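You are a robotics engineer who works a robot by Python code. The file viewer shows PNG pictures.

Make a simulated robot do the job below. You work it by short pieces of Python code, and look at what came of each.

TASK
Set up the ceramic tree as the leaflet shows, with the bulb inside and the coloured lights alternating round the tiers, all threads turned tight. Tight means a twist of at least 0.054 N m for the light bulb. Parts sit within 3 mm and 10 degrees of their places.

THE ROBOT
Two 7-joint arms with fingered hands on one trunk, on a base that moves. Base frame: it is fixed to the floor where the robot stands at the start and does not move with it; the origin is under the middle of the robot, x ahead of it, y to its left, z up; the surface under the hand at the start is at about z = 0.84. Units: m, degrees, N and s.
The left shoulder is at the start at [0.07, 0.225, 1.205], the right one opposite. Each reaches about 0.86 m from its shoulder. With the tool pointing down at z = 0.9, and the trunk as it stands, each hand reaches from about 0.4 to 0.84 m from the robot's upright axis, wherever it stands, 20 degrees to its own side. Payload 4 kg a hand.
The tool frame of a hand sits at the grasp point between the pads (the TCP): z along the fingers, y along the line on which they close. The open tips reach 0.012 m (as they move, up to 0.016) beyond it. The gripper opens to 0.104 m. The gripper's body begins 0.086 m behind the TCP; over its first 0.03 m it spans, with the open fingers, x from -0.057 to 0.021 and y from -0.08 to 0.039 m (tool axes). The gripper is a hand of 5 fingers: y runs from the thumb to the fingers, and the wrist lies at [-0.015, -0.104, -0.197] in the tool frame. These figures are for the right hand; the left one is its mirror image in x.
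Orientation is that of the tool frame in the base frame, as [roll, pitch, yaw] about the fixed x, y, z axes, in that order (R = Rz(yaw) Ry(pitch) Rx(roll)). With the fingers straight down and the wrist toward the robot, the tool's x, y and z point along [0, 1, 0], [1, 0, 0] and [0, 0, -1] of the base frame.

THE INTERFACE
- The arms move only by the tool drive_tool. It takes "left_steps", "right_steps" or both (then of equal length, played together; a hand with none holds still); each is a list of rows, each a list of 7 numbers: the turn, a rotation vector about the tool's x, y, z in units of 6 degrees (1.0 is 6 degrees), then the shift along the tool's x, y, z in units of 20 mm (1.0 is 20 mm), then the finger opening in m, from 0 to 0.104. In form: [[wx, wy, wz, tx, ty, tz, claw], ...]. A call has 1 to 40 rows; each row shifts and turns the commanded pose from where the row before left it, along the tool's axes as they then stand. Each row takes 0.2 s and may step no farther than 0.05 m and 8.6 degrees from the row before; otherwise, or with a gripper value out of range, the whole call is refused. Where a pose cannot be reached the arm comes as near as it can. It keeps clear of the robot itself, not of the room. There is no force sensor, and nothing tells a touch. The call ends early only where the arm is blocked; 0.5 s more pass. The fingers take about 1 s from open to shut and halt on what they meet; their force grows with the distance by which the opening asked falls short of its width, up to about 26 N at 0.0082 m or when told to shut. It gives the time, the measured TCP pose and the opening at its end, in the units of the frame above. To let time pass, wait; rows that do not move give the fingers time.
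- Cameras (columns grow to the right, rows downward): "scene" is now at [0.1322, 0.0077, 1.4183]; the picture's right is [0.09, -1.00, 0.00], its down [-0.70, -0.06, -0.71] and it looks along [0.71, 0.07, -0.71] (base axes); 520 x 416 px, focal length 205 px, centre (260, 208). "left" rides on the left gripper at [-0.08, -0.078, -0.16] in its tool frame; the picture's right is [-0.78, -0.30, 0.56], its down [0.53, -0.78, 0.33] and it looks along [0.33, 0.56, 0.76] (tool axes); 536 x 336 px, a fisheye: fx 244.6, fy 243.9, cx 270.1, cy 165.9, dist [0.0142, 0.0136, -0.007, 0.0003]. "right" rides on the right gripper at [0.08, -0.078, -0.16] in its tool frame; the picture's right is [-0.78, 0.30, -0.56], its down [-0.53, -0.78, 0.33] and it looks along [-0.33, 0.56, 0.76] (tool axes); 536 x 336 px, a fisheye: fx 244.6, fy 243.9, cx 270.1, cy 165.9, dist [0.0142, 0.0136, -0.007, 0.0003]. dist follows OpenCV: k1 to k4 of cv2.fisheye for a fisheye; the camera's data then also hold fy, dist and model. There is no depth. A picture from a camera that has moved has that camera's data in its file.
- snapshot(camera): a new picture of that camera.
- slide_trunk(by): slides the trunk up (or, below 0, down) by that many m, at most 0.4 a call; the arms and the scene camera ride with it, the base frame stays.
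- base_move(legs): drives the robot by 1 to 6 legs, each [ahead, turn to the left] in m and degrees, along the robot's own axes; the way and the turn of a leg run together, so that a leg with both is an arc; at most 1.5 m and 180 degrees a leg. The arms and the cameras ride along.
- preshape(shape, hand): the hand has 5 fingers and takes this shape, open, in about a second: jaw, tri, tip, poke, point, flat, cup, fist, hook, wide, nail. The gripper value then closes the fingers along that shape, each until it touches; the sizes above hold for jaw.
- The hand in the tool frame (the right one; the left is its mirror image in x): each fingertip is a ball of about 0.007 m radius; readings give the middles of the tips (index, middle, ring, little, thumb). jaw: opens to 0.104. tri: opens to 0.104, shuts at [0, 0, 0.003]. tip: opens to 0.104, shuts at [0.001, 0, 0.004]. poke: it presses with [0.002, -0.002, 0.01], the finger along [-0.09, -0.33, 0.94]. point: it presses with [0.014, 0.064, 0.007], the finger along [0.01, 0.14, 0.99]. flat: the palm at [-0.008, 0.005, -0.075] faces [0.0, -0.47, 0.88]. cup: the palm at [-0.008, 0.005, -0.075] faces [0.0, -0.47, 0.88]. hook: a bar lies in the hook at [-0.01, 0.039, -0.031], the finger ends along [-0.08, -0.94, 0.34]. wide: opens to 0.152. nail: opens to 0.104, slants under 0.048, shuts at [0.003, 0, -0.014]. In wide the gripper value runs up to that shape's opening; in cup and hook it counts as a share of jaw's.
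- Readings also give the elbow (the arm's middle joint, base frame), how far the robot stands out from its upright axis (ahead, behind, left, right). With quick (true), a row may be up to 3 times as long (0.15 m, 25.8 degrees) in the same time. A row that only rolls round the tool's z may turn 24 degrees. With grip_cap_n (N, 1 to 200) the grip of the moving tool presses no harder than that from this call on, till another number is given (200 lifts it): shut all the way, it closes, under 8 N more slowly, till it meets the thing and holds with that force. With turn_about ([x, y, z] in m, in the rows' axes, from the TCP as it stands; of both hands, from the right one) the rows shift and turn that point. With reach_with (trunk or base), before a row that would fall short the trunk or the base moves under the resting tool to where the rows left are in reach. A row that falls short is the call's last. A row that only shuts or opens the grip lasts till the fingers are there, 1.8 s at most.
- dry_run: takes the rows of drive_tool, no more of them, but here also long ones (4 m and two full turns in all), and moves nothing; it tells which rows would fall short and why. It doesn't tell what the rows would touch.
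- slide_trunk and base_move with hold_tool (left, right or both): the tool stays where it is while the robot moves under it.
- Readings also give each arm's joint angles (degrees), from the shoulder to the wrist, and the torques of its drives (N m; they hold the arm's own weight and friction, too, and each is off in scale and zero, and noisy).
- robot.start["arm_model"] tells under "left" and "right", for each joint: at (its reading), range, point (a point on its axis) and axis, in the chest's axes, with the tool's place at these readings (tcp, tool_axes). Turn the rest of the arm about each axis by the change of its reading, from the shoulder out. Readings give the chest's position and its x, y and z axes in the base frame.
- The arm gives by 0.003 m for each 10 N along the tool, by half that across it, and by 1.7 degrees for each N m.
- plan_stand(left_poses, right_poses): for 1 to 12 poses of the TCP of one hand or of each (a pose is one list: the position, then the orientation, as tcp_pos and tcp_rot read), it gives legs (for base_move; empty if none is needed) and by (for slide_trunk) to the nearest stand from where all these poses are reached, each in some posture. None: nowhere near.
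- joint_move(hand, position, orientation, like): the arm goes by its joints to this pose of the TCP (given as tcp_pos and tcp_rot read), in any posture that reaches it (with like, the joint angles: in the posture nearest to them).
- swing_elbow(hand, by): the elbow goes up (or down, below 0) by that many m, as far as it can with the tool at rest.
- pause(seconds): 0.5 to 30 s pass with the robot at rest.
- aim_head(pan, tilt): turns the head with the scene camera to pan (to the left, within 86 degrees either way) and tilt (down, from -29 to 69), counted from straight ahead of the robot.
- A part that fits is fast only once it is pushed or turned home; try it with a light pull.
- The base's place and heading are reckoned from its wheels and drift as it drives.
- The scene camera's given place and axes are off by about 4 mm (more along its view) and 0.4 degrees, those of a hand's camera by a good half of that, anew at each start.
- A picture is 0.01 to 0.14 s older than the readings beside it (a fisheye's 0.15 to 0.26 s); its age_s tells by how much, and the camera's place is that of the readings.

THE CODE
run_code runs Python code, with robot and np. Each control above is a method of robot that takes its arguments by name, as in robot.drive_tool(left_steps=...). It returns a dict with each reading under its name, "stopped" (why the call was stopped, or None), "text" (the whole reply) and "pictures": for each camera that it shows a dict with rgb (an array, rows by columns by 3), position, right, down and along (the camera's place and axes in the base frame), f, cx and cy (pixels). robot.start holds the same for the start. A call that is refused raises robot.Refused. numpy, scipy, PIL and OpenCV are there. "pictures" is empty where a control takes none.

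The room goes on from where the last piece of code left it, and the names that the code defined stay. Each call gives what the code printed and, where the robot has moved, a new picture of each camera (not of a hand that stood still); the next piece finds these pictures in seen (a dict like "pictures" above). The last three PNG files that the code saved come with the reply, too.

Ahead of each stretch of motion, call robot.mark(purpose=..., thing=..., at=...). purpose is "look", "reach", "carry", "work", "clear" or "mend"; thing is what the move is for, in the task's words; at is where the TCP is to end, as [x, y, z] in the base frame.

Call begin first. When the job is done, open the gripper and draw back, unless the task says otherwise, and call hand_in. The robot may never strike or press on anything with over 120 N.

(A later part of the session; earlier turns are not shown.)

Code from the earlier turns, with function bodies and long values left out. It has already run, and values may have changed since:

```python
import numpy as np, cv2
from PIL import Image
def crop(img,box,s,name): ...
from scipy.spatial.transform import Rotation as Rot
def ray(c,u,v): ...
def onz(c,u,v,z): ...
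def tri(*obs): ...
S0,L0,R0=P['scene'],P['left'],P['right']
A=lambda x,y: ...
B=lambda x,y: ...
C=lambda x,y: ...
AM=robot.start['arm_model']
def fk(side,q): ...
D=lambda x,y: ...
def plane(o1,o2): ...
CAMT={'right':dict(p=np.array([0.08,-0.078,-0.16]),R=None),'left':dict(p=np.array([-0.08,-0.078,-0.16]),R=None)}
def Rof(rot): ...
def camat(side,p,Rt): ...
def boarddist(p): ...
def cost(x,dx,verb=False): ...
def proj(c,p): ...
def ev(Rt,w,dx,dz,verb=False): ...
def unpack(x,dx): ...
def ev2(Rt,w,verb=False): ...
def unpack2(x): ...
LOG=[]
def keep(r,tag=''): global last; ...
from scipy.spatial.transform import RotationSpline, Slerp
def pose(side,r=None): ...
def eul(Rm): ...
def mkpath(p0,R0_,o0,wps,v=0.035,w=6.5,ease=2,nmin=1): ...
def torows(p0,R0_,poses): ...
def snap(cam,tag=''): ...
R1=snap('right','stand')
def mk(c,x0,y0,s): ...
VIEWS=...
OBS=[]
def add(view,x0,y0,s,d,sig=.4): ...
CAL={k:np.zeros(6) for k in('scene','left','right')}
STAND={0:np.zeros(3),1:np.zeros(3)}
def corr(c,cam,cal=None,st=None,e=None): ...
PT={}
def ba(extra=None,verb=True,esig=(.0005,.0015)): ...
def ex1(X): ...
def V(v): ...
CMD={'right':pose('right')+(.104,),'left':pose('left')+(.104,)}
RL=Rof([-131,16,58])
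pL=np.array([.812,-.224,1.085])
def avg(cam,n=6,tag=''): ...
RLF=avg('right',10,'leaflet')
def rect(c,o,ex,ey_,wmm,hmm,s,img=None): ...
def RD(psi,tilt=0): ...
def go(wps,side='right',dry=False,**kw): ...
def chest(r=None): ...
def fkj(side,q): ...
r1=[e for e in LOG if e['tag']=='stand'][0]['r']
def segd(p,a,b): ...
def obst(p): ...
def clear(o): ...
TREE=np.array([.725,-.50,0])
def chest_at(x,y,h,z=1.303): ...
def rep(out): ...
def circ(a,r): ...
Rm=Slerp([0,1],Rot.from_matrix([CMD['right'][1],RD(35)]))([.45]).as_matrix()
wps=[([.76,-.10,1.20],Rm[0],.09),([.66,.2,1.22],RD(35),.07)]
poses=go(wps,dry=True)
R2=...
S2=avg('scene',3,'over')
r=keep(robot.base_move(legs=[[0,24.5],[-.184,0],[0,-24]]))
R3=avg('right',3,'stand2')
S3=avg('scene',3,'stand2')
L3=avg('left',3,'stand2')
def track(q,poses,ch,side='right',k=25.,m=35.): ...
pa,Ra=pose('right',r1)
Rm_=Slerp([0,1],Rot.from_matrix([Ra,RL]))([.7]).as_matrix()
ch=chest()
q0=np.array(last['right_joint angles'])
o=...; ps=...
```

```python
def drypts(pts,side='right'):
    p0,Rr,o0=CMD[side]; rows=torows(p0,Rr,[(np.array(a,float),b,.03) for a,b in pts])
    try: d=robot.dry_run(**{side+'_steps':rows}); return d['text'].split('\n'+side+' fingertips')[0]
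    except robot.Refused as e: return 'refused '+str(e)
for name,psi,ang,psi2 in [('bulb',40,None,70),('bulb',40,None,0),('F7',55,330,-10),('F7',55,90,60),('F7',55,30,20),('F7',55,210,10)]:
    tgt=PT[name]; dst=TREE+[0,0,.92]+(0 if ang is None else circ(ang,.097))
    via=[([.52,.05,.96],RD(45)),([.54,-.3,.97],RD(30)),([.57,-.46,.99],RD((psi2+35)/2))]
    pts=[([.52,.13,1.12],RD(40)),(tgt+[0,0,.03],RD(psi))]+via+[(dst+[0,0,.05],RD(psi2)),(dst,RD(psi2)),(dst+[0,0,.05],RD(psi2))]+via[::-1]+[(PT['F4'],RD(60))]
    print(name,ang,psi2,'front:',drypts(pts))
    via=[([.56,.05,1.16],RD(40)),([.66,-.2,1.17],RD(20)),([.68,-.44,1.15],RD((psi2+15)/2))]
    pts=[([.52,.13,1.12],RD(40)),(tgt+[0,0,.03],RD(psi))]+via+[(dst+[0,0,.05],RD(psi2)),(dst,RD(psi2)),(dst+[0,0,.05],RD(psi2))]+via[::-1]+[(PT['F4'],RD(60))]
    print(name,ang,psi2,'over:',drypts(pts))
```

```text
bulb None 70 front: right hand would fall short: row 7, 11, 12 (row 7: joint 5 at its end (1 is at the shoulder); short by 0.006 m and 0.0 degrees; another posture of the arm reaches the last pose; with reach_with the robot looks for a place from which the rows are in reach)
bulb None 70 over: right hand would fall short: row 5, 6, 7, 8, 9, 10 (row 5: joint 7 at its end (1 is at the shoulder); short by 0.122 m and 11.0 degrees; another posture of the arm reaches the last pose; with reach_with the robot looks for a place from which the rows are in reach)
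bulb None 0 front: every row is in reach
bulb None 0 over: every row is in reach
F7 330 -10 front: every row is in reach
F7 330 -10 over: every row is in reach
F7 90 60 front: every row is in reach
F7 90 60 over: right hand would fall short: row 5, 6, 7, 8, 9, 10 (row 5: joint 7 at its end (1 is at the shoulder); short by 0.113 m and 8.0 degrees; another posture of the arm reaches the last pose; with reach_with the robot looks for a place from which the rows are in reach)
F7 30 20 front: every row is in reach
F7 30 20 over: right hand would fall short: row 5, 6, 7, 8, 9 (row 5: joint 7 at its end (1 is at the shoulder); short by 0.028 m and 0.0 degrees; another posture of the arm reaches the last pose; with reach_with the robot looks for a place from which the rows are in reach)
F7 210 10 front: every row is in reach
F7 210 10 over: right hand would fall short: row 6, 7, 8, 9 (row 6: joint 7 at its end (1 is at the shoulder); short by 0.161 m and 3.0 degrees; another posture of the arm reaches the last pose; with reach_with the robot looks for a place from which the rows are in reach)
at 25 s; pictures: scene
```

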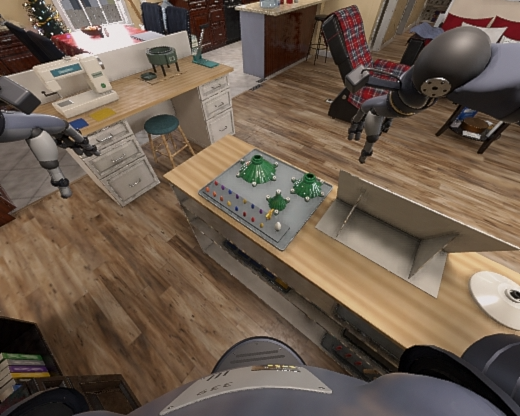

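```python
def fkw(q,ch=None):
    cp,cR=ch or chest(); p,Rm,pts,J=fkj('right',q); return dict(q=np.array(q),p=cR@p+cp,R=cR@Rm,pts=pts@cR.T+cp,err=0)
q0=np.array(last['right_joint angles'])
for tz in (1.15,1.10):
  pt=np.array([.485,.168,tz])
  for qs in ([100,50,-90,110,60,-80,66.],[80,45,-60,110,63,-90,66.]):
    qt=track(qs,[(pt,RD(30))]*3,chest(),k=0)[-1]['q']
    o=[fkw(q0+(qt-q0)*t) for t in np.linspace(0,1,21)]
    print(tz,qt.round(),rep(o),'stray',max(segd(x['p'],o[0]['p'],pt) for x in o).round(3),'minz',min(x['p'][2] for x in o).round(3))
print(np.array([x['p'] for x in o]).round(3))
```

```text
1.15 [ 97.  35. -91. 114.  60. -93.  92.] elb 167 fore 187 wr 217 cam 199 hand 95 | err 0 97:117 35:64 -101:-91 114:118 -106:60 -93:80 -116:92 step 10 stray 0.291 minz 1.15
1.15 [  81.   33.  -71.  114.   50. -105.   84.] elb 99 fore 119 wr 217 cam 209 hand 97 | err 0 81:117 33:64 -101:-71 114:118 -106:50 -105:80 -116:84 step 10 stray 0.32 minz 1.15
1.1 [ 92.  35. -94. 114.  54. -90.  95.] elb 142 fore 162 wr 189 cam 173 hand 92 | err 0 92:117 35:64 -101:-94 114:118 -106:54 -90:80 -116:95 step 11 stray 0.293 minz 1.1
1.1 [  76.   33.  -74.  114.   44. -101.   85.] elb 77 fore 97 wr 189 cam 182 hand 93 | err 0 76:117 33:64 -101:-74 114:118 -106:44 -101:80 -116:85 step 10 stray 0.318 minz 1.1
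[[0.592 0.035 1.219]
 [0.546 0.078 1.218]
 [0.5   0.115 1.227]
 [0.458 0.146 1.247]
 [0.423 0.172 1.276]
 [0.4   0.194 1.309]
 [0.388 0.212 1.343]
 [0.389 0.227 1.375]
 [0.402 0.24  1.4  ]
 [0.422 0.251 1.415]
 [0.448 0.261 1.419]
 [0.476 0.269 1.411]
 [0.502 0.274 1.392]
 [0.524 0.276 1.363]
 [0.54  0.274 1.327]
 [0.547 0.268 1.285]
 [0.547 0.257 1.242]
 [0.54  0.241 1.2  ]
 [0.526 0.221 1.161]
 [0.507 0.196 1.127]
 [0.485 0.168 1.1  ]]
at 25 s; pictures: none, as the robot has not moved
```

```python
for qt in ([88,35,-92,112,50,-60,80],[85,35,-92,110,45,-50,70],[80,35,-92,108,40,-45,60],[78,35,-95,108,35,-40,50],[75,35,-95,108,30,-45,50]):
    qt=np.array(qt,float); o=[fkw(q0+(qt-q0)*t) for t in np.linspace(0,1,21)]
    print(qt,o[-1]['p'],eul(o[-1]['R']).round(),rep(o)[:50],'stray',max(segd(x['p'],o[0]['p'],o[-1]['p']) for x in o).round(3),'minz',min(x['p'][2] for x in o).round(3))
    ps=mkpath(o[-1]['p'],o[-1]['R'],.05,[(PT['bulb']+[0,0,.09],RD(25),.05)]); o2=track(qt,ps,chest(),k=0); print('    then',len(ps),rep(o2),o2[-1]['pts'][3].round(2))
```

```text
[ 88.  35. -92. 112.  50. -60.  80.] [0.4252 0.2465 1.1039] [174. -15. 148.] elb 123 fore 143 wr 194 cam 164 hand 89 | err 0 88 stray 0.233 minz 1.104
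    then 8 elb 85 fore 105 wr 151 cam 245 hand 98 | err 0 79:88 32:35 -101:-92 109:113 39:49 -86:-61 81:105 step 5 [ 0.55 -0.15  1.25]
[ 85.  35. -92. 110.  45. -50.  70.] [0.4207 0.2671 1.0979] [167. -12. 161.] elb 110 fore 130 wr 186 cam 151 hand 87 | err 0 85 stray 0.214 minz 1.098
    then 10 elb 73 fore 93 wr 151 cam 245 hand 98 | err 0 76:85 32:35 -97:-92 109:113 36:44 -88:-51 71:103 step 5 [ 0.55 -0.16  1.23]
[ 80.  35. -92. 108.  40. -45.  60.] [0.4248 0.2704 1.0656] [164.  -6. 169.] elb 89 fore 109 wr 169 cam 131 hand 84 | err 0 80: stray 0.213 minz 1.066
    then 11 elb 59 fore 79 wr 151 cam 245 hand 98 | err 0 71:80 32:35 -92:-91 109:113 32:39 -90:-47 62:99 step 6 [ 0.54 -0.16  1.21]
[ 78.  35. -95. 108.  35. -40.  50.] [0.418  0.2658 1.037 ] [163.   4. 180.] elb 81 fore 101 wr 158 cam 118 hand 82 | err 0 78: stray 0.207 minz 1.037
    then 13 elb 50 fore 70 wr 151 cam 245 hand 98 | err 0 67:77 32:36 -95:-86 108:113 27:34 -92:-41 51:96 step 6 [ 0.54 -0.17  1.19]
[ 75.  35. -95. 108.  30. -45.  50.] [0.433  0.2538 1.0107] [165.   8. 177.] elb 70 fore 90 wr 151 cam 108 hand 82 | err 0 75:1 stray 0.219 minz 1.011
    then 13 elb 47 fore 67 wr 151 cam 245 hand 98 | err 0 65:75 32:35 -95:-84 108:112 25:31 -93:-46 51:94 step 5 [ 0.54 -0.17  1.18]
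at 25 s; pictures: none, as the robot has not moved
```

```python
robot.mark(purpose='reach',thing='light bulb',at=[float(x) for x in PT['bulb']])
for qt in ([90,35,-92,111,52,-55,78],[90,35,-92,110,50,-35,62],[92,37,-92,110,45,-25,50]):
    qt=np.array(qt,float); o=[fkw(q0+(qt-q0)*t) for t in np.linspace(0,1,21)]
    print(qt,o[-1]['p'],eul(o[-1]['R']).round(),'stray',max(segd(x['p'],o[0]['p'],o[-1]['p']) for x in o).round(3))
    try:
        r=keep(robot.joint_move(hand='right',position=[float(x) for x in o[-1]['p']],orientation=[float(x) for x in eul(o[-1]['R'])],like=[float(x) for x in qt]))
        print(r['text']); CMD['right']=(o[-1]['p'],o[-1]['R'],CMD['right'][2]); break
    except robot.Refused as e: print('refused',e)
```

```text
[ 90.  35. -92. 111.  52. -55.  78.] [0.4192 0.2599 1.1251] [172. -17. 153.] stray 0.218
time: 29.1
left_tcp_pos: [0.1423, 0.4179, 1.2417]
left_tcp_rot: [179.9, 0.0, 134.6]
left_opening: 0.1037
left_shape: jaw
left_fingertips: [[-0.006, 0.0577, 0.0025], [0.011, 0.0592, 0.0043], [0.0278, 0.0595, -0.0002], [0.0432, 0.0569, -0.0193], [0.0, -0.0601, 0.002]]
left_joint angles: [57.4, 59.9, -20.4, 124.0, 67.5, -107.4, 41.3]
left_joint torques: [10.45, 5.06, 6.02, -0.24, -0.43, 0.54, -0.01]
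left_elbow: [-0.1684, 0.3896, 1.2299]
right_tcp_pos: [0.419, 0.2606, 1.125]
right_tcp_rot: [171.5, -17.2, 152.3]
right_opening: 0.0694
right_shape: tri
right_fingertips: [[0.0089, 0.0425, 0.0032], [-0.0094, 0.0423, 0.0042], [-0.0235, -0.0069, -0.0544], [-0.0352, -0.0075, -0.0614], [0.0009, -0.0427, 0.0023]]
right_joint angles: [86.8, 34.9, -88.5, 110.8, 51.1, -56.9, 76.4]
right_joint torques: [16.0, -1.01, 6.4, -0.39, -0.6, 0.55, -0.07]
right_elbow: [0.5579, -0.165, 1.2909]
trunk travel left (down, up): [-0.799, 0.141]
robot x, y, heading: [0.027, -0.1297, 44.7]
stands out: [0.624, 0.27, 0.588, 0.46]
chest position: [0.0278, -0.1282, 1.305]
chest axes: [[0.7123, 0.7018, -0.0002], [-0.7018, 0.7123, -0.0001], [0.0001, 0.0002, 1.0]]
head pan, tilt: [-5.1, 52.0]
at 29 s; pictures: scene, right
```

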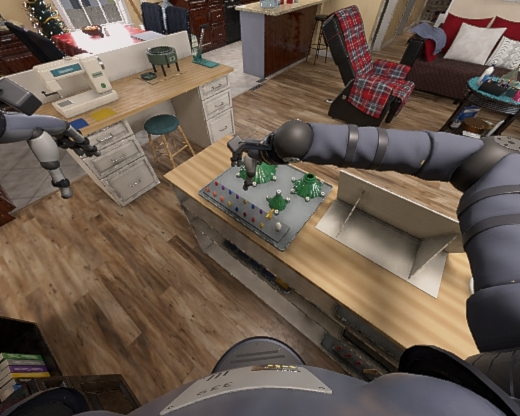

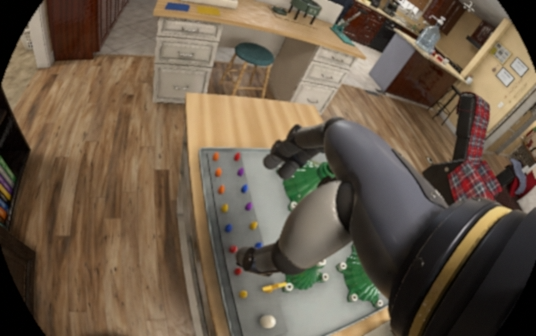

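```python
R4=avg('right',3,'flip'); PAIRS=[(CMD['right'][0],CMD['right'][1])+pose('right')]
wps=[(PT['bulb']+[-.005,0,.075],RD(25),.05)]
go(wps,dry=True); r=go(wps)
R5=avg('right',5,'prebulb'); crop(R5['rgb'],(40,60,340,336),4,'a.png')
print(r['right_fingertips'])
```

```text
9 rows: every row is in reach
t 31.4 stopped None pos [0.4781 0.1653 0.9619] err mm [ 0.7 -0.6 -0.3] deg [-0.  0.  0.] open 0.0503 q [75.9, 31.3, -99.7, 108.2, 36.4, -86.0, 104.6]
[[0.0084, 0.0318, 0.0034], [-0.0091, 0.0326, 0.0038], [-0.0249, -0.0075, -0.0565], [-0.0373, -0.0083, -0.0604], [0.0007, -0.0326, 0.0033]]
at 31 s; pictures: scene, right, a.png
```

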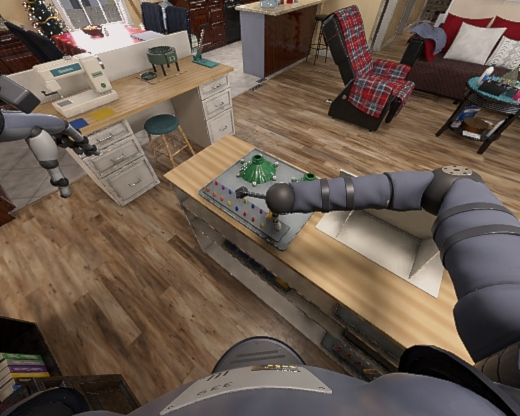

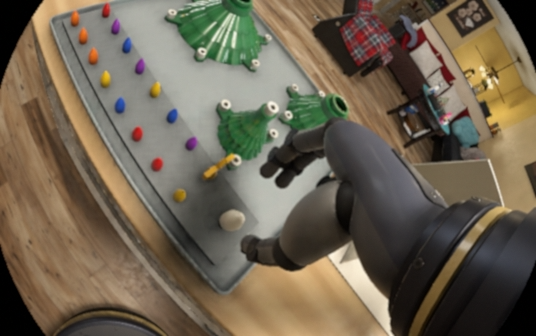

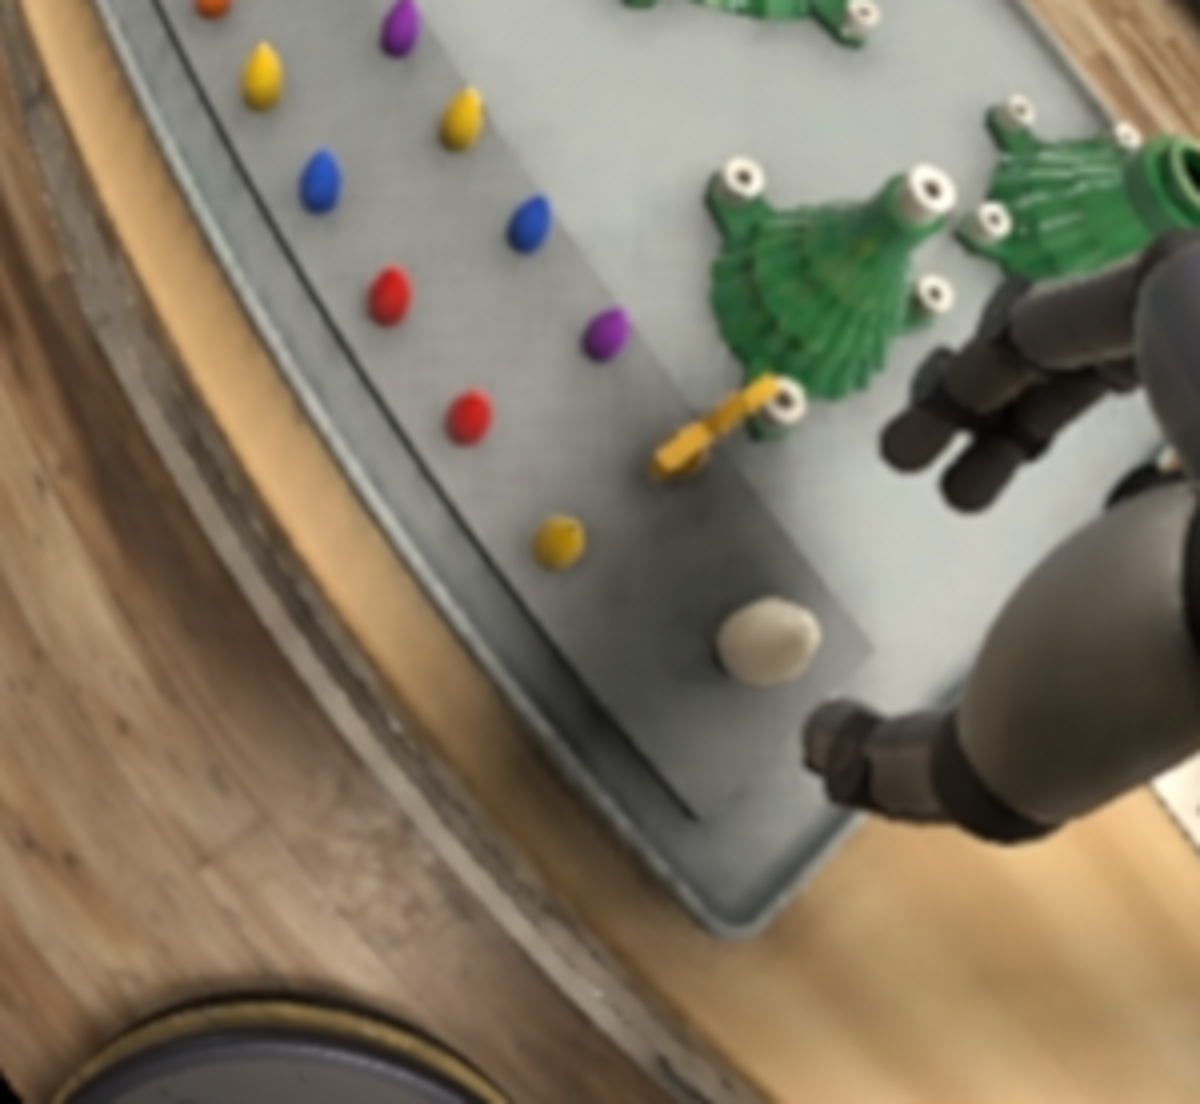

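```python
from scipy import ndimage as ndi
COL=dict(F0='o',F1='o',F2='o',F3='y',F4='b',F5='r',F6='r',F7='y',K0='r',K1='p',K2='b',K3='p',K4='y',K5='b',K6='p')
def img(c): return c.get('rgbf',c['rgb']).astype(np.float32)
def detlight(c,p,srch=.012,ret=False):
    uv=proj(c,p); s=c['f']/np.linalg.norm(p-c['position']); R_=int(s*(srch+.014))+3
    x0,y0=int(uv[0])-R_,int(uv[1])-R_; I=img(c)
    if x0<-R_/2 or y0<-R_/2 or x0+1.5*R_>I.shape[1] or y0+1.5*R_>I.shape[0]: return None
    x0=max(x0,0);y0=max(y0,0); w=I[y0:y0+2*R_+1,x0:x0+2*R_+1]
    w=cv2.resize(w,None,fx=4,fy=4,interpolation=cv2.INTER_CUBIC)
    n=w/(w.sum(2,keepdims=True)+20); bg=np.median(n.reshape(-1,3),0); ch=np.linalg.norm(n-bg,axis=2)*np.sqrt(w.sum(2)/300)
    lab,k=ndi.label(ch>.08); best=None
    for i in range(1,k+1):
        m=lab==i; a=m.sum()/16/s**2*1e6
        if not 50<a<420: continue
        m=ndi.binary_fill_holes(m&(ch>.45*np.percentile(ch[m],85)))
        cy,cx=ndi.center_of_mass(m); q=np.array([x0+(cx+.5)/4-.5,y0+(cy+.5)/4-.5]); d=np.linalg.norm(q-uv)
        if m[0].any() or m[-1].any() or m[:,0].any() or m[:,-1].any(): continue
        if d<srch*s and (best is None or d<best[0]): best=(d,q,m.sum()/16/s**2*1e6)
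    return None if best is None else (best[1:] if ret else best[1])
def topview(c,p,half=.012,s=10):
    n=int(2*half*1e3*s); return rect(c,p+np.array([half,half,0]),np.array([0,-1.,0]),np.array([-1.,0,0]),2e3*half,2e3*half,s)
c=corr(R5,'right')
for n in COL: 
    d=detlight(c,PT[n],ret=True); print(n,None if d is None else ((d[0]-proj(c,PT[n])).round(1),round(d[1])),end='; ')
Image.fromarray(np.hstack([topview(c,PT[n],.016,8) for n in('apex','t0','t2','m5','b0','b1')])).save('a.png')
```

```text
F0 None; F1 (array([1.9, 1.1]), 233); F2 (array([2.3, 1.2]), 219); F3 (array([2.5, 1. ]), 189); F4 (array([2.8, 1. ]), 165); F5 (array([3.2, 1.1]), 138); F6 (array([3.1, 0.7]), 120); F7 (array([2.8, 0.9]), 127); K0 None; K1 (array([2.2, 0.8]), 213); K2 (array([2.3, 1. ]), 200); K3 (array([2.6, 0.8]), 180); K4 (array([2.2, 0.9]), 172); K5 (array([2.8, 1. ]), 148); K6 (array([3. , 0.8]), 135);
at 31 s; pictures: a.png
```

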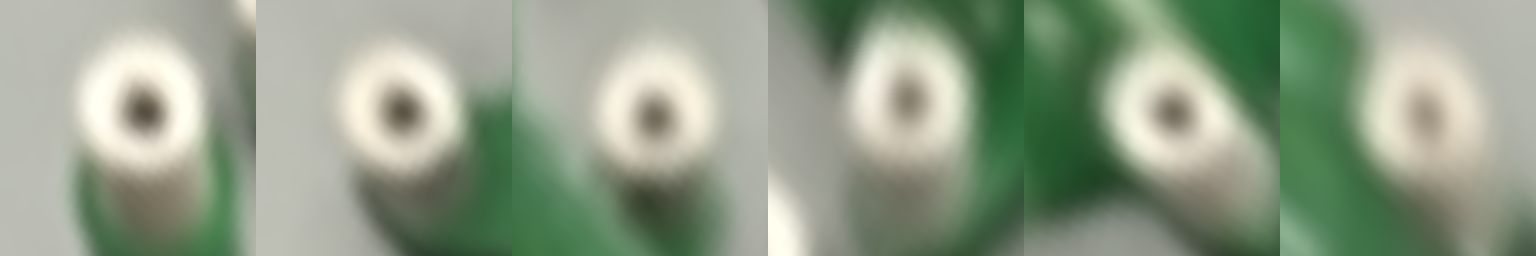

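```python
def detsock(c,p,srch=.006,ret=False):
    uv=proj(c,p); I=img(c)
    if not(6<uv[0]<I.shape[1]-6 and 6<uv[1]<I.shape[0]-6): return None
    half=srch+.010; s=5
    t=topview(c,p,half,s).astype(np.float32).min(2)
    yy,xx=np.mgrid[-35:36,-35:36]/s; rr=np.hypot(xx,yy)
    bl=max(.6,1e3*np.linalg.norm(p-c['position'])/c['f']*.9)
    T=cv2.GaussianBlur((((rr>2.6)&(rr<7.3))*1.+(rr>=7.3)*.45).astype(np.float32),(0,0),bl*s)
    M=(rr<6.).astype(np.float32)
    ncc=np.nan_to_num(cv2.matchTemplate(t,T,cv2.TM_CCOEFF_NORMED,mask=M),nan=0,posinf=0,neginf=0)
    br=cv2.filter2D(t,-1,(((rr>3.5)&(rr<6))/((rr>3.5)&(rr<6)).sum()).astype(np.float32))[35:-35,35:-35]
    n=ncc.shape[0]; g=(np.arange(n)+35)/s-half*1e3; ok=np.hypot(*np.meshgrid(g,g))<srch*1e3
    sc=np.where(ok,ncc*(br/br[ok].max())**1.,-1); i,j=np.unravel_index(sc.argmax(),sc.shape)
    sub=ncc[max(i-4,1):i+5,max(j-4,1):j+5]; a,b=np.unravel_index(sub.argmax(),sub.shape); i,j=max(i-4,1)+a,max(j-4,1)+b
    if not(0<i<n-1 and 0<j<n-1) or ncc[i,j]<.6 or br[i,j]<110: return None
    pk=lambda a,b,c_:0.5*(a-c_)/(a-2*b+c_-1e-9)
    di,dj=np.clip(pk(*ncc[i-1:i+2,j]),-1,1),np.clip(pk(*ncc[i,j-1:j+2]),-1,1)
    q=p+np.array([-(g[i]+di/s),-(g[j]+dj/s),0])*1e-3
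    return (proj(c,q),q,ncc[i,j]) if ret else proj(c,q)
SOCK=['b%d'%i for i in range(6)]+['m%d'%i for i in range(6)]+['t0','t1','t2','apex']
def autoadd(v,lights,socks,show=None,sig=.3,srch=.008):
    c=V(v); global OBS
    OBS[:]=[o for o in OBS if not(o[0]==v and (o[1] in lights or o[1] in socks))]
    d={}
    for n in lights:
        q=detlight(c,PT[n],srch+.003)
        if q is not None: d[n]=q
    for n in socks:
        q=detsock(c,PT[n],srch)
        if q is not None: d[n]=q
    e={n:(q-proj(c,PT[n]))*np.linalg.norm(PT[n]-c['position'])/c['f']*1e3 for n,q in d.items()}
    if not e: return d
    med=np.median(list(e.values()),0); d={n:q for n,q in d.items() if np.linalg.norm(e[n]-med)<3.}
    for n,q in d.items(): OBS.append((v,n,q,sig))
    print(v,len(d),'of',len(e),'median mm',med.round(1)); return d
VIEWS['R2']=dict(c=R2,cam='right',stand=1); VIEWS['S2']=dict(c=S2,cam='scene',stand=1); VIEWS['RLF']=dict(c=RLF,cam='right',stand=1)
STAND[2]=np.zeros(3); REF=2
for n,c,cam in [('R3',R3,'right'),('L3',L3,'left'),('S3',S3,'scene'),('R4',R4,'right'),('R5',R5,'right')]: VIEWS[n]=dict(c=c,cam=cam,stand=2)
for v in ['R2','R3','L3','R4','R5','R1','L0','L1']: autoadd(v,list(COL),SOCK)
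autoadd('S2',list(COL),[],sig=.5);autoadd('S3',list(COL),[],sig=.5);autoadd('RLF',[],SOCK)
add('R5',40,60,4,dict(bulb=(768,641)),.6)
sd=ba(ex1)
for n in PT: print(n,PT[n],sd[n]*1e3)
```

```text
R2 29 of 29 median mm [ 1.9 -1.8]
R3 29 of 29 median mm [1.3 1.9]
L3 24 of 25 median mm [ 2.9 -1.4]
R4 18 of 19 median mm [-0.9  2. ]
R5 22 of 22 median mm [3.  1.2]
R1 24 of 24 median mm [ 0.2 -0.2]
L0 25 of 25 median mm [-0.1 -0.1]
L1 19 of 19 median mm [ 0.4 -0.1]
S2 15 of 15 median mm [1.2 0.1]
S3 15 of 15 median mm [1.6 1.3]
{'S0': 0.2, 'L0': 0.18, 'R0': 0.25, 'S1': 0.18, 'L1': 0.09, 'R1': 0.16, 'R2': 0.12, 'S2': 0.08, 'R3': 0.1, 'L3': 0.08, 'S3': 0.09, 'R4': 0.11, 'R5': 0.1}
scene [ 5.2361 -1.4466 -0.7195] [0.2823 0.1887 0.3097] sd [1.7851 2.0153 1.5502] [0.1465 0.1335 0.1243]
left [-0.5404  0.4261  1.8817] [-0.2924 -0.05    0.0052] sd [1.4328 1.4467 1.3814] [0.127  0.1109 0.1136]
right [ 1.7413  4.9528 -2.0688] [-0.1211  0.0681  0.0541] sd [1.3275 1.4331 1.2218] [0.1136 0.0965 0.1017]
{0: (array([0.0001, 0.0016]), np.float64(-1.0704758435916615)), 1: (array([-0.0007,  0.0003]), np.float64(-0.1613072029473375))}
F0 [0.4544 0.5081 0.8687] [1.5888 1.5842 2.0852]
F1 [0.4549 0.4663 0.8684] [1.5302 1.5256 2.0357]
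F2 [0.4555 0.4242 0.8685] [1.4913 1.4743 2.0265]
F3 [0.4562 0.3824 0.8684] [1.4576 1.4249 2.0215]
F4 [0.4568 0.3403 0.8684] [1.4314 1.3837 2.0198]
F5 [0.4573 0.2984 0.8686] [1.412  1.3495 2.0212]
F6 [0.4579 0.2565 0.8684] [1.3998 1.322  2.0389]
F7 [0.4585 0.2146 0.8685] [1.3901 1.3088 2.0254]
K0 [0.5042 0.509  0.8684] [1.6315 1.6244 2.102 ]
K1 [0.5048 0.467  0.8684] [1.5719 1.567  2.0512]
K2 [0.5056 0.425  0.8684] [1.5333 1.5102 2.0408]
K3 [0.5061 0.3831 0.8684] [1.5024 1.464  2.0328]
K4 [0.5066 0.3412 0.8686] [1.4784 1.4238 2.0272]
K5 [0.5073 0.2993 0.8684] [1.4618 1.3918 2.0247]
K6 [0.5079 0.2574 0.8686] [1.454  1.3711 2.0258]
apex [0.5879 0.2358 0.9322] [1.5058 1.4234 1.908 ]
b0 [0.6109 0.3799 0.8663] [1.6184 1.5776 2.0948]
b1 [0.6962 0.332  0.8665] [1.7304 1.6555 2.1283]
b2 [0.7803 0.382  0.8669] [1.9427 1.8342 2.2003]
b3 [0.7793 0.4803 0.8666] [2.1688 2.3134 2.267 ]
b4 [0.6929 0.5282 0.8665] [1.9469 1.9158 2.2039]
b5 [0.6095 0.4777 0.8664] [1.6941 1.6889 2.1217]
bneck [0.694  0.4291 0.9326] [2.2458 1.89   2.7458]
bulb [0.4844 0.1596 0.8832] [1.4755 1.3806 2.2383]
m0 [0.6833 0.1516 0.8666] [1.6968 1.5602 2.1239]
m1 [0.7469 0.1161 0.8669] [1.8887 1.7192 2.2051]
m2 [0.8096 0.1537 0.8666] [1.991  1.7817 2.2157]
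m3 [0.8089 0.2266 0.8667] [2.0089 1.8192 2.2518]
m4 [0.745  0.2619 0.8667] [1.8391 1.691  2.1513]
m5 [0.6821 0.2244 0.8668] [1.6817 1.5689 2.1057]
mneck [0.7438 0.189  0.9265] [2.2509 1.7082 2.6339]
rib1 [ 0.605  -0.0243  0.8456] [2.5454 1.9143 3.95  ]
rib2 [ 0.6173 -0.2807  0.8356] [ 7.8675  6.0267 13.1032]
sBL [0.7795 0.0613 0.8458] [3.9975 2.1124 4.5404]
sFL [0.5922 0.0586 0.8472] [2.1562 1.7612 3.5204]
sFR [ 0.6078 -0.3652  0.8343] [ 7.5237  7.7901 12.5179]
sTL [0.6283 0.0596 1.1073] [7.9681 1.9924 6.5195]
t0 [0.5872 0.2838 0.8665] [1.5429 1.4728 2.0567]
t1 [0.5466 0.2112 0.8668] [1.4756 1.3938 2.0503]
t2 [0.6293 0.2124 0.867 ] [1.5873 1.4929 2.072 ]
at 31 s; pictures: none, as the robot has not moved
```

```python
def rd_of(c): return [e for e in LOG if e['c'] is c][0]['r']
def ringpts(c,p,r,n=40):
    d=p-c['position'];d/=np.linalg.norm(d);a=np.cross(d,[.3,.5,.8]);a/=np.linalg.norm(a);b=np.cross(d,a);t=np.linspace(0,2*np.pi,n)
    return p+r*(np.outer(np.cos(t),a)+np.outer(np.sin(t),b))
class Ov:
    def __init__(s,c,box,sc,gain=1.,gamma=1.):
        s.box=box;s.sc=sc;x0,y0,x1,y1=box
        I=255*(np.clip(img(c)[y0:y1,x0:x1]*gain/255,0,1))**gamma
        s.im=np.ascontiguousarray(np.clip(cv2.resize(I,None,fx=sc,fy=sc,interpolation=cv2.INTER_CUBIC),0,255).astype(np.uint8))
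    def px(s,uv): return ((np.atleast_2d(uv)-s.box[:2]+.5)*s.sc-.5)
    def line(s,c,P3,col=(255,0,0)): cv2.polylines(s.im,[np.round(s.px(proj(c,np.array(P3)))*16).astype(np.int32)],False,col,1,cv2.LINE_AA,4)
    def dot(s,c,p,col=(255,0,0),r=3): cv2.circle(s.im,tuple(np.round(s.px(proj(c,p))[0]).astype(int)),r,col,-1)
    def hc(s,c,p,r,col=(255,0,0)): s.line(c,[p+circ(a,r) for a in range(0,361,10)],col)
    def save(s,n): Image.fromarray(s.im).save(n)
ims=[]
for c in (R5,R2,R1):
    rd=rd_of(c); p,Rm=pose('right',rd); ov=Ov(c,(222,125,322,295),5,gamma=.6)
    for i in ((0,1,4) if rd['right_shape']=='tri' else (0,1,2,4)):
        f=p+Rm@np.array(rd['right_fingertips'][i])
        ov.line(corr(c,'right',np.zeros(6)),ringpts(c,f,.007),(255,0,0)); ov.line(corr(c,'right'),ringpts(c,f,.007),(0,255,0))
    ims.append(ov.im)
Image.fromarray(np.hstack(ims)).save('a.png')
for e in LOG:
    if e['cam']=='right':
        p,Rm=pose('right',e['r']); c=e['c']; print(e['tag'],(Rm.T@(c['position']-p)*1e3).round(1),np.degrees(Rot.from_matrix(CAMT['right']['R'].T@Rm.T@np.stack([c['right'],c['down'],c['along']],1)).as_rotvec()).round(2))
```

```text
start [  81.8  -78.3 -160.9] [-0. -0.  0.]
stand [  80.8  -79.5 -159.3] [ 0.05  0.06 -0.02]
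leaflet [  82.2  -78.8 -159. ] [ 0.06 -0.    0.18]
leaflet [  82.2  -78.8 -159. ] [ 0.06 -0.    0.18]
leaflet_tri [  80.8  -78.9 -159.7] [-0.07 -0.03 -0.05]
over [  80.8  -77.8 -160.8] [ 0.05 -0.04 -0.03]
stand2 [  81.5  -78.4 -160.3] [-0.11  0.05  0.14]
flip [  81.3  -78.2 -160.4] [ 0.05 -0.   -0.01]
prebulb [  80.9  -76.8 -160. ] [ 0.02  0.09 -0.05]
at 31 s; pictures: a.png
```

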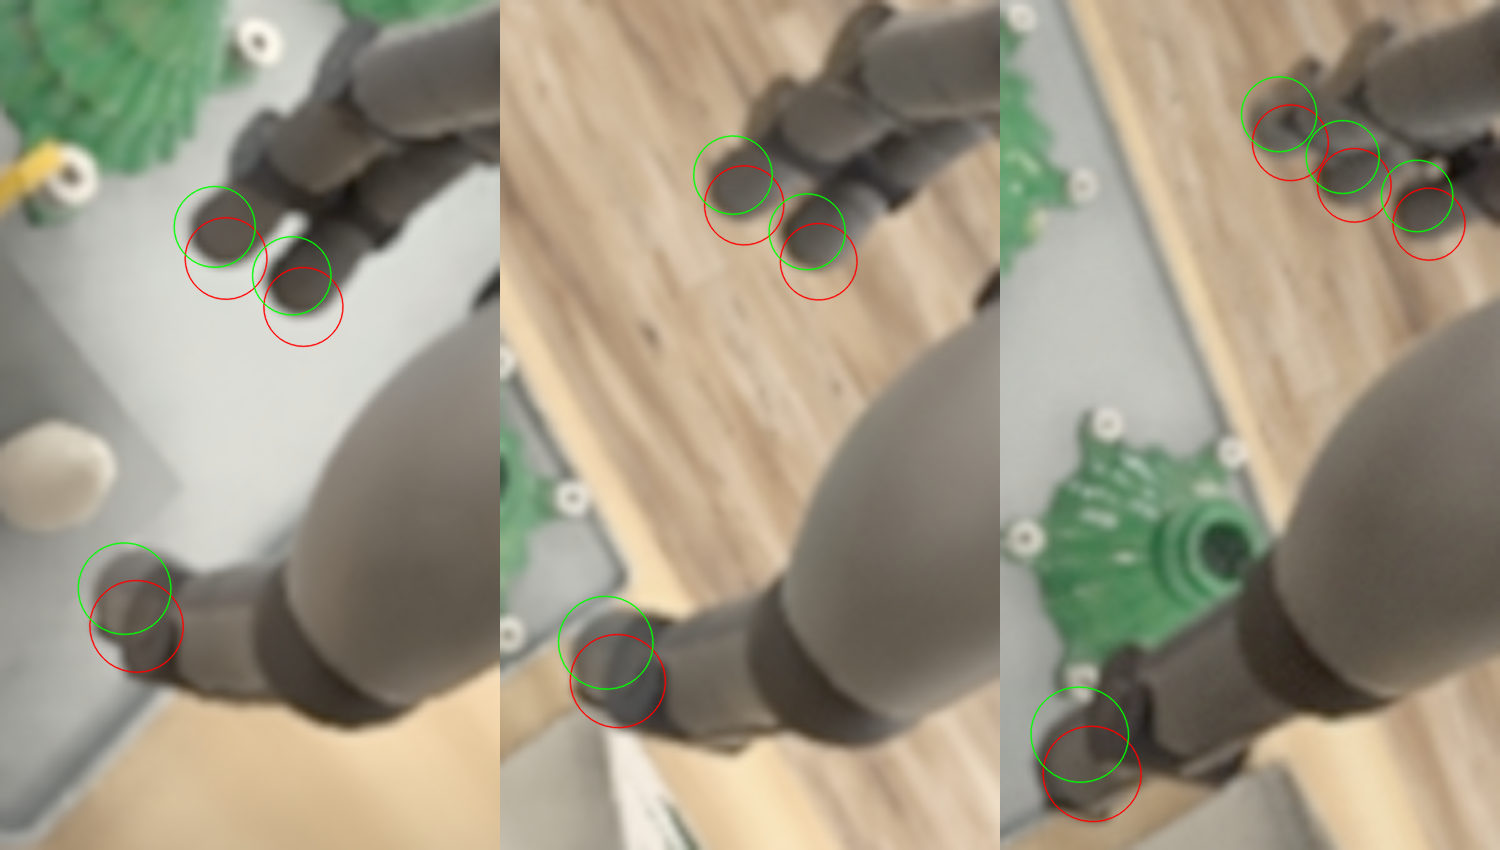

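```python
ps_=[];rs_=[]
for e in LOG:
    if e['cam']=='right' and e['tag']!='leaflet_tri':
        p,Rm=pose('right',e['r']); c=e['c']; ps_.append(Rm.T@(c['position']-p)); rs_.append(Rm.T@np.stack([c['right'],c['down'],c['along']],1))
CAMT['right']=dict(p=np.mean(ps_,0),R=Rot.from_matrix(rs_).mean().as_matrix()); print(CAMT['right'])
def toolfromcam(c):
    Rc=Rot.from_matrix(np.stack([c['right'],c['down'],c['along']],1)).as_matrix(); Rt=Rc@CAMT['right']['R'].T
    return np.array(c['position'])-Rt@CAMT['right']['p'],Rt
def fuse(c,rd,cmd=None,wc=2.):
    if 'raw' not in c: c['raw']={k:np.array(c[k]) for k in('position','right','down','along')}
    a=toolfromcam(c['raw']); b=pose('right',rd); L=[a,b]+([cmd[:2]] if cmd is not None else []); w=[1,1,wc][:len(L)]
    Rt=Rot.from_matrix([x[1] for x in L]).mean(w).as_matrix(); p=np.average([x[0] for x in L],0,w)
    k=camat('right',p,Rt); c.update({n:k[n] for n in('position','right','down','along')}); c['tool']=(p,Rt); return c
for c in (R0,R1,R2,R3,R4,R5,RLF): fuse(c,rd_of(c))
def toolcam(): return corr(camat('right',np.zeros(3),np.eye(3)),'right')
f_=mk(None,222,125,5); HOBS=[]
for c,d in [(R5,{0:(223,235),1:(301,284)}),(R2,{0:(238,183),1:(312,235)}),(R1,{1:(350,168),2:(425,205)})]:
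    for i,uv in d.items(): HOBS.append((np.array(rd_of(c)['right_fingertips'][i]),np.array(f_(*uv)),1.0))
import inspect
def ba(extra=None,verb=True,esig=(.0004,.0012),only=None):
    OB=[o for o in OBS if only is None or o[0] in only]
    cnt={}
    for o in OB: cnt[o[1]]=cnt.get(o[1],0)+1
    names=sorted(k for k in cnt if cnt[k]>1); vn=[v for v in VIEWS if any(o[0]==v for o in OB)]; sn=sorted({VIEWS[v]['stand'] for v in vn}-{REF}); cams=list(CAL)
    for n in names:
        if n not in PT: PT[n]=tri(*[(V(v),*uv) for v,k,uv,_ in OB if k==n])[0]
    ix={n:i for i,n in enumerate(names)}
    by={v:[o for o in OB if o[0]==v and o[1] in ix] for v in vn}
    by={v:(np.array([ix[o[1]] for o in l]),np.array([o[2] for o in l]),np.array([o[3] for o in l])) for v,l in by.items() if l}; vn=list(by)
    n1=3*len(names);n2=n1+18;n3=n2+3*len(sn)
    x0=np.r_[np.ravel([PT[n] for n in names]),np.ravel([CAL[c] for c in cams]),np.ravel([STAND[s] for s in sn]),np.ravel([VIEWS[v].get('e',np.zeros(6)) for v in vn])]
    pri=np.r_[[.003,.003,.005],[.006]*3,[.0025]*3,[.004]*3,[.0025]*3,[.004]*3]; tc=camat('right',np.zeros(3),np.eye(3))
    def vres(x,j,v):
        V_=VIEWS[v]; k=cams.index(V_['cam']); st=None if V_['stand']==REF else x[n2+3*sn.index(V_['stand']):][:3]
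        c=corr(V_['c'],V_['cam'],x[n1+6*k:n1+6*k+6],st,x[n3+6*j:n3+6*j+6]); i,uv,sg=by[v]
        return ((proj(c,x[:n1].reshape(-1,3)[i])-uv)/sg[:,None]).ravel()
    def rest(x):
        o=[x[n1:n2]/pri,x[n2:n3]/.02,(x[n3:].reshape(-1,6)/np.r_[[esig[0]]*3,[esig[1]]*3]).ravel()]
        c=corr(tc,'right',x[n1+12:n2]); o.append(((proj(c,np.array([h[0] for h in HOBS]))-[h[1] for h in HOBS])/np.array([h[2] for h in HOBS])[:,None]).ravel())
        if extra: o.append(extra(dict(zip(names,x[:n1].reshape(-1,3)))))
        return np.concatenate(o)
    x=x0.copy(); N=len(x); h=1e-6
    for it in range(5):
        H=np.zeros((N,N));g=np.zeros(N); rms={}
        for j,v in enumerate(vn):
            r0=vres(x,j,v); V_=VIEWS[v]; k=cams.index(V_['cam']); i=by[v][0]; J=np.zeros((len(r0),N)); rms[v]=round(float(np.sqrt(np.mean((r0*np.repeat(by[v][2],2))**2))),2)
            cols=list(range(n1+6*k,n1+6*k+6))+list(range(n3+6*j,n3+6*j+6))+([] if V_['stand']==REF else list(n2+3*sn.index(V_['stand'])+np.arange(3)))
            for cc in cols: y=x.copy();y[cc]+=h;J[:,cc]=(vres(y,j,v)-r0)/h
            for a in range(3):
                y=x.copy();y[a:n1:3]+=h;J[np.arange(len(r0)),np.repeat(3*i+a,2)]=(vres(y,j,v)-r0)/h
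            w=1/np.sqrt(1+(r0/1.5)**2); H+=J.T@(J*w[:,None]); g+=J.T@(r0*w)
        r0=rest(x); J=np.zeros((len(r0),N))
        for cc in range(N): y=x.copy();y[cc]+=h;J[:,cc]=(rest(y)-r0)/h
        H+=J.T@J; g+=J.T@r0; x-=np.linalg.solve(H,g)
    for n in names: PT[n]=x[3*ix[n]:3*ix[n]+3].copy()
    for j,c in enumerate(cams): CAL[c]=x[n1+6*j:n1+6*j+6].copy()
    for j,t in enumerate(sn): STAND[t]=x[n2+3*j:n2+3*j+3].copy()
    for j,v in enumerate(vn): VIEWS[v]['e']=x[n3+6*j:n3+6*j+6].copy()
    sd=np.sqrt(np.diag(np.linalg.inv(H)))
    if verb:
        print(rms); j=2;c='right'; print(c,CAL[c][:3]*1e3,np.degrees(CAL[c][3:]),'sd',sd[n1+6*j:n1+6*j+3]*1e3,np.degrees(sd[n1+6*j+3:n1+6*j+6]))
        print({t:((STAND[t][:2]*1e3).round(1),np.degrees(STAND[t][2]).round(2)) for t in sn})
    return {n:sd[3*ix[n]:3*ix[n]+3] for n in names}
sd=ba(ex1)
for n in ('bulb','F7','K0','apex','t0','b0'): print(n,PT[n],sd[n]*1e3)
# side-on (vertical plane) rectifications of bulb and lights
def sideview(c,p,half=.03,s=8):
    d=p-c['position']; d[2]=0; d/=np.linalg.norm(d); ex=np.cross(d,[0,0,1.])
    return rect(c,p-ex*half+[0,0,half],ex,np.array([0,0,-1.]),2e3*half,2e3*half,s)
Image.fromarray(np.vstack([np.hstack([sideview(V(v),PT['bulb'],.035,5) for v in('R0','L3','S3','S0')]),np.hstack([sideview(V('R5'),PT[n],.0175,10) for n in('F1','F3','K2','K3')])])).save('a.png')
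```

```text
{'p': array([ 0.0814, -0.0783, -0.1599]), 'R': array([[-0.7763, -0.5344, -0.3343],
       [ 0.2953, -0.7768,  0.5562],
       [-0.5569,  0.3331,  0.7609]])}
{'S0': 0.2, 'L0': 0.18, 'R0': 0.26, 'S1': 0.18, 'L1': 0.1, 'R1': 0.16, 'R2': 0.12, 'S2': 0.08, 'R3': 0.1, 'L3': 0.08, 'S3': 0.1, 'R4': 0.12, 'R5': 0.11}
right [ 1.3952  3.4632 -1.9056] [-0.1149  0.0011 -0.0157] sd [0.4727 0.4918 1.0586] [0.0965 0.083  0.0819]
{0: (array([-0.4,  1.7]), np.float64(-1.02)), 1: (array([-0.6, -0.4]), np.float64(-0.11))}
bulb [0.4842 0.1611 0.8833] [0.9873 0.6467 1.763 ]
F7 [0.4581 0.216  0.8687] [0.8601 0.5674 1.518 ]
K0 [0.5033 0.5104 0.8686] [1.1261 0.9923 1.5924]
apex [0.5875 0.2375 0.9323] [1.0016 0.6025 1.3486]
t0 [0.5866 0.2854 0.8667] [1.031  0.6699 1.5023]
b0 [0.6102 0.3816 0.8665] [1.1144 0.8049 1.537 ]
at 31 s; pictures: a.png
```

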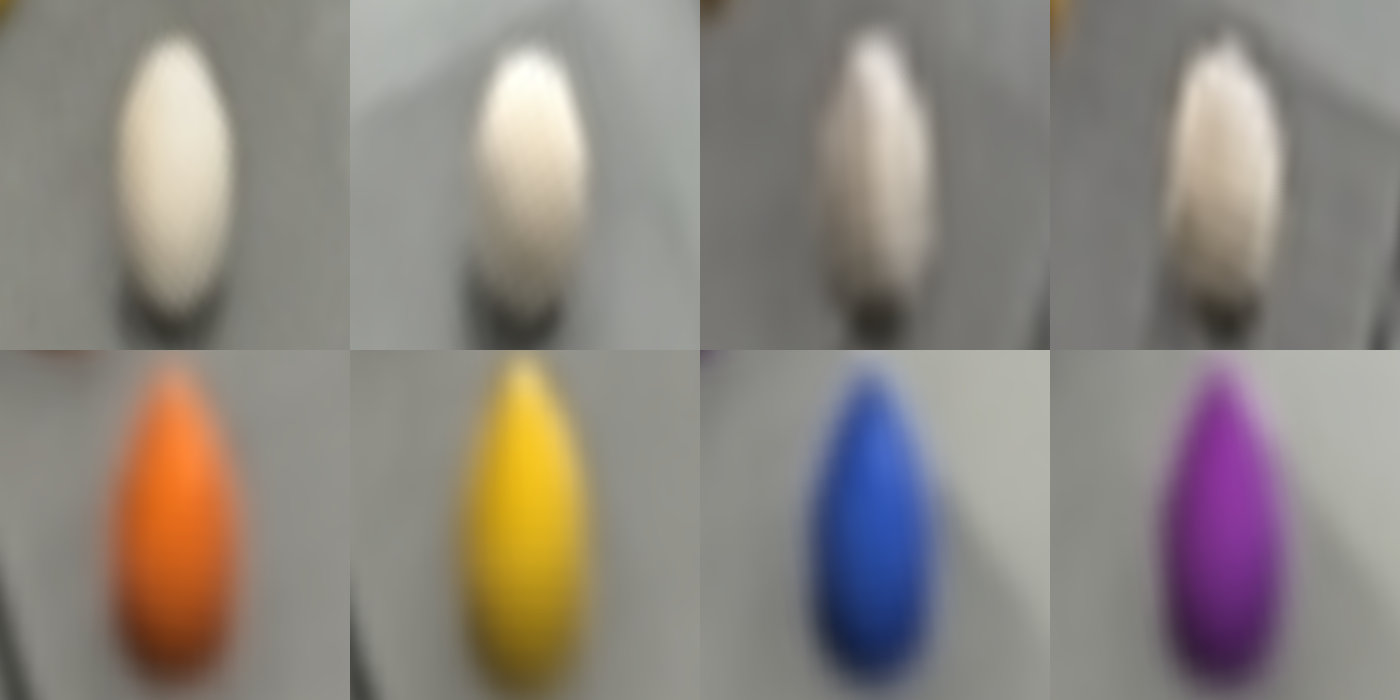

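```python
def grip(o,cap=None,side='right',n=1):
    kw={} if cap is None else dict(grip_cap_n=cap)
    r=keep(robot.drive_tool(**{side+'_steps':[[0,0,0,0,0,0,float(o)]]*n},**kw)); CMD[side]=CMD[side][:2]+(o,)
    print('t',r['time'],'open',r[side+'_opening'],'tips',(np.array(r[side+'_fingertips'])[[0,1,4]]*1e3).round(1).tolist(),r['stopped'] or ''); return r
def shot(tag,n=3):
    c=avg('right',n,tag); fuse(c,last,CMD['right'],1.); c['cmd']=CMD['right']; c['rd']={a:b for a,b in last.items() if a!='pictures'}; return c
Rg=RD(25); pg=PT['bulb']+[0,0,.003]-Rg@[0,.001,0]
robot.mark(purpose='reach',thing='light bulb',at=[float(x) for x in pg])
r=go([(pg+[0,0,.04],Rg,.046),(pg,Rg,.042)],v=.02)
c=shot('bulb_open'); ov1=Ov(c,(212,150,322,270),6,gamma=.7)
r=grip(0,cap=10)
c=shot('bulb_closed'); ov2=Ov(c,(212,150,322,270),6,gamma=.7)
Image.fromarray(np.hstack([ov1.im,ov2.im])).save('a.png')
```

```text
t 32.8 stopped None pos [0.4833 0.1612 0.8862] err mm [ 0.   0.5 -0.1] deg [-0.1 -0.3  0.1] open 0.0429 q [68.9, 29.8, -103.6, 101.0, 28.7, -79.0, 107.0]
t 34.7 open 0.0143 tips [[8.2, 13.1, 3.6], [-8.9, 13.0, 4.0], [0.1, -15.4, 3.1]]
at 35 s; pictures: scene, right, a.png
```

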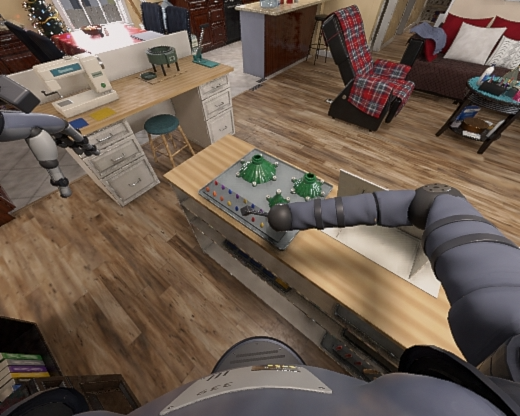

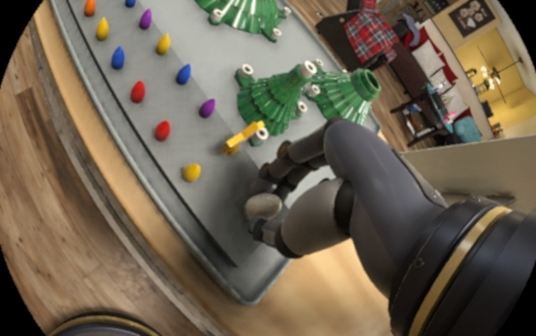

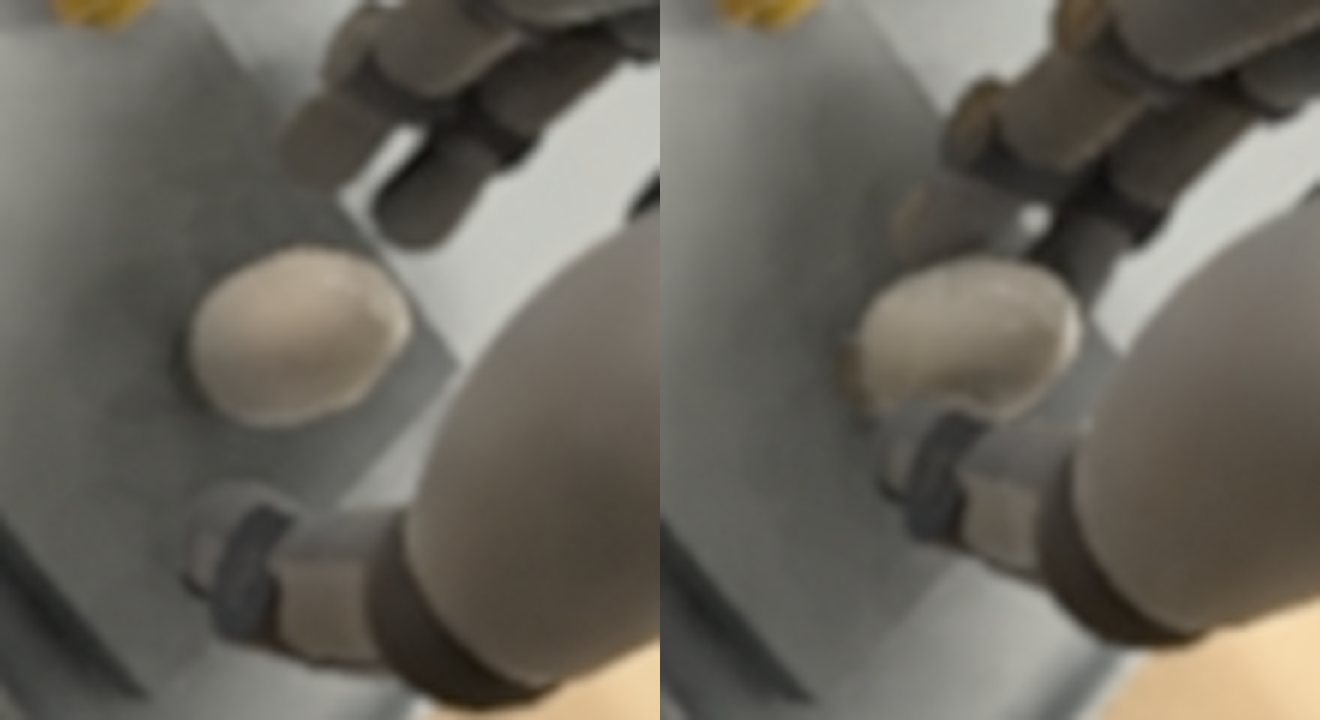

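```python
robot.mark(purpose='carry',thing='light bulb',at=[.725,-.5,.92])
r=go([(pg+[0,0,.035],Rg,0),(pg+[.012,-.03,.085],Rg,0)],v=.02)
print((np.array(r['right_fingertips'])[[0,1,4]]*1e3).round(1))
cB=shot('bulb_lift',5); ov3=Ov(cB,(212,150,322,270),8,gamma=.7)
tc=toolcam()
for z in (-.02,-.01,0,.01,.02,.03,.04): ov3.dot(tc,np.array([0,0,z]),(0,255,0),2)
ov3.save('a.png')
```

```text
t 36.5 stopped None pos [0.4963 0.1298 0.9717] err mm [ 1.  -0.9  0.4] deg [-0.  -0.2  0.1] open 0.0129 q [76.4, 38.6, -99.4, 114.1, 35.8, -85.3, 103.2]
[[  8.8  12.7   4.3]
 [ -9.1  12.    3.6]
 [  0.1 -15.4   3.1]]
at 37 s; pictures: scene, right, a.png
```

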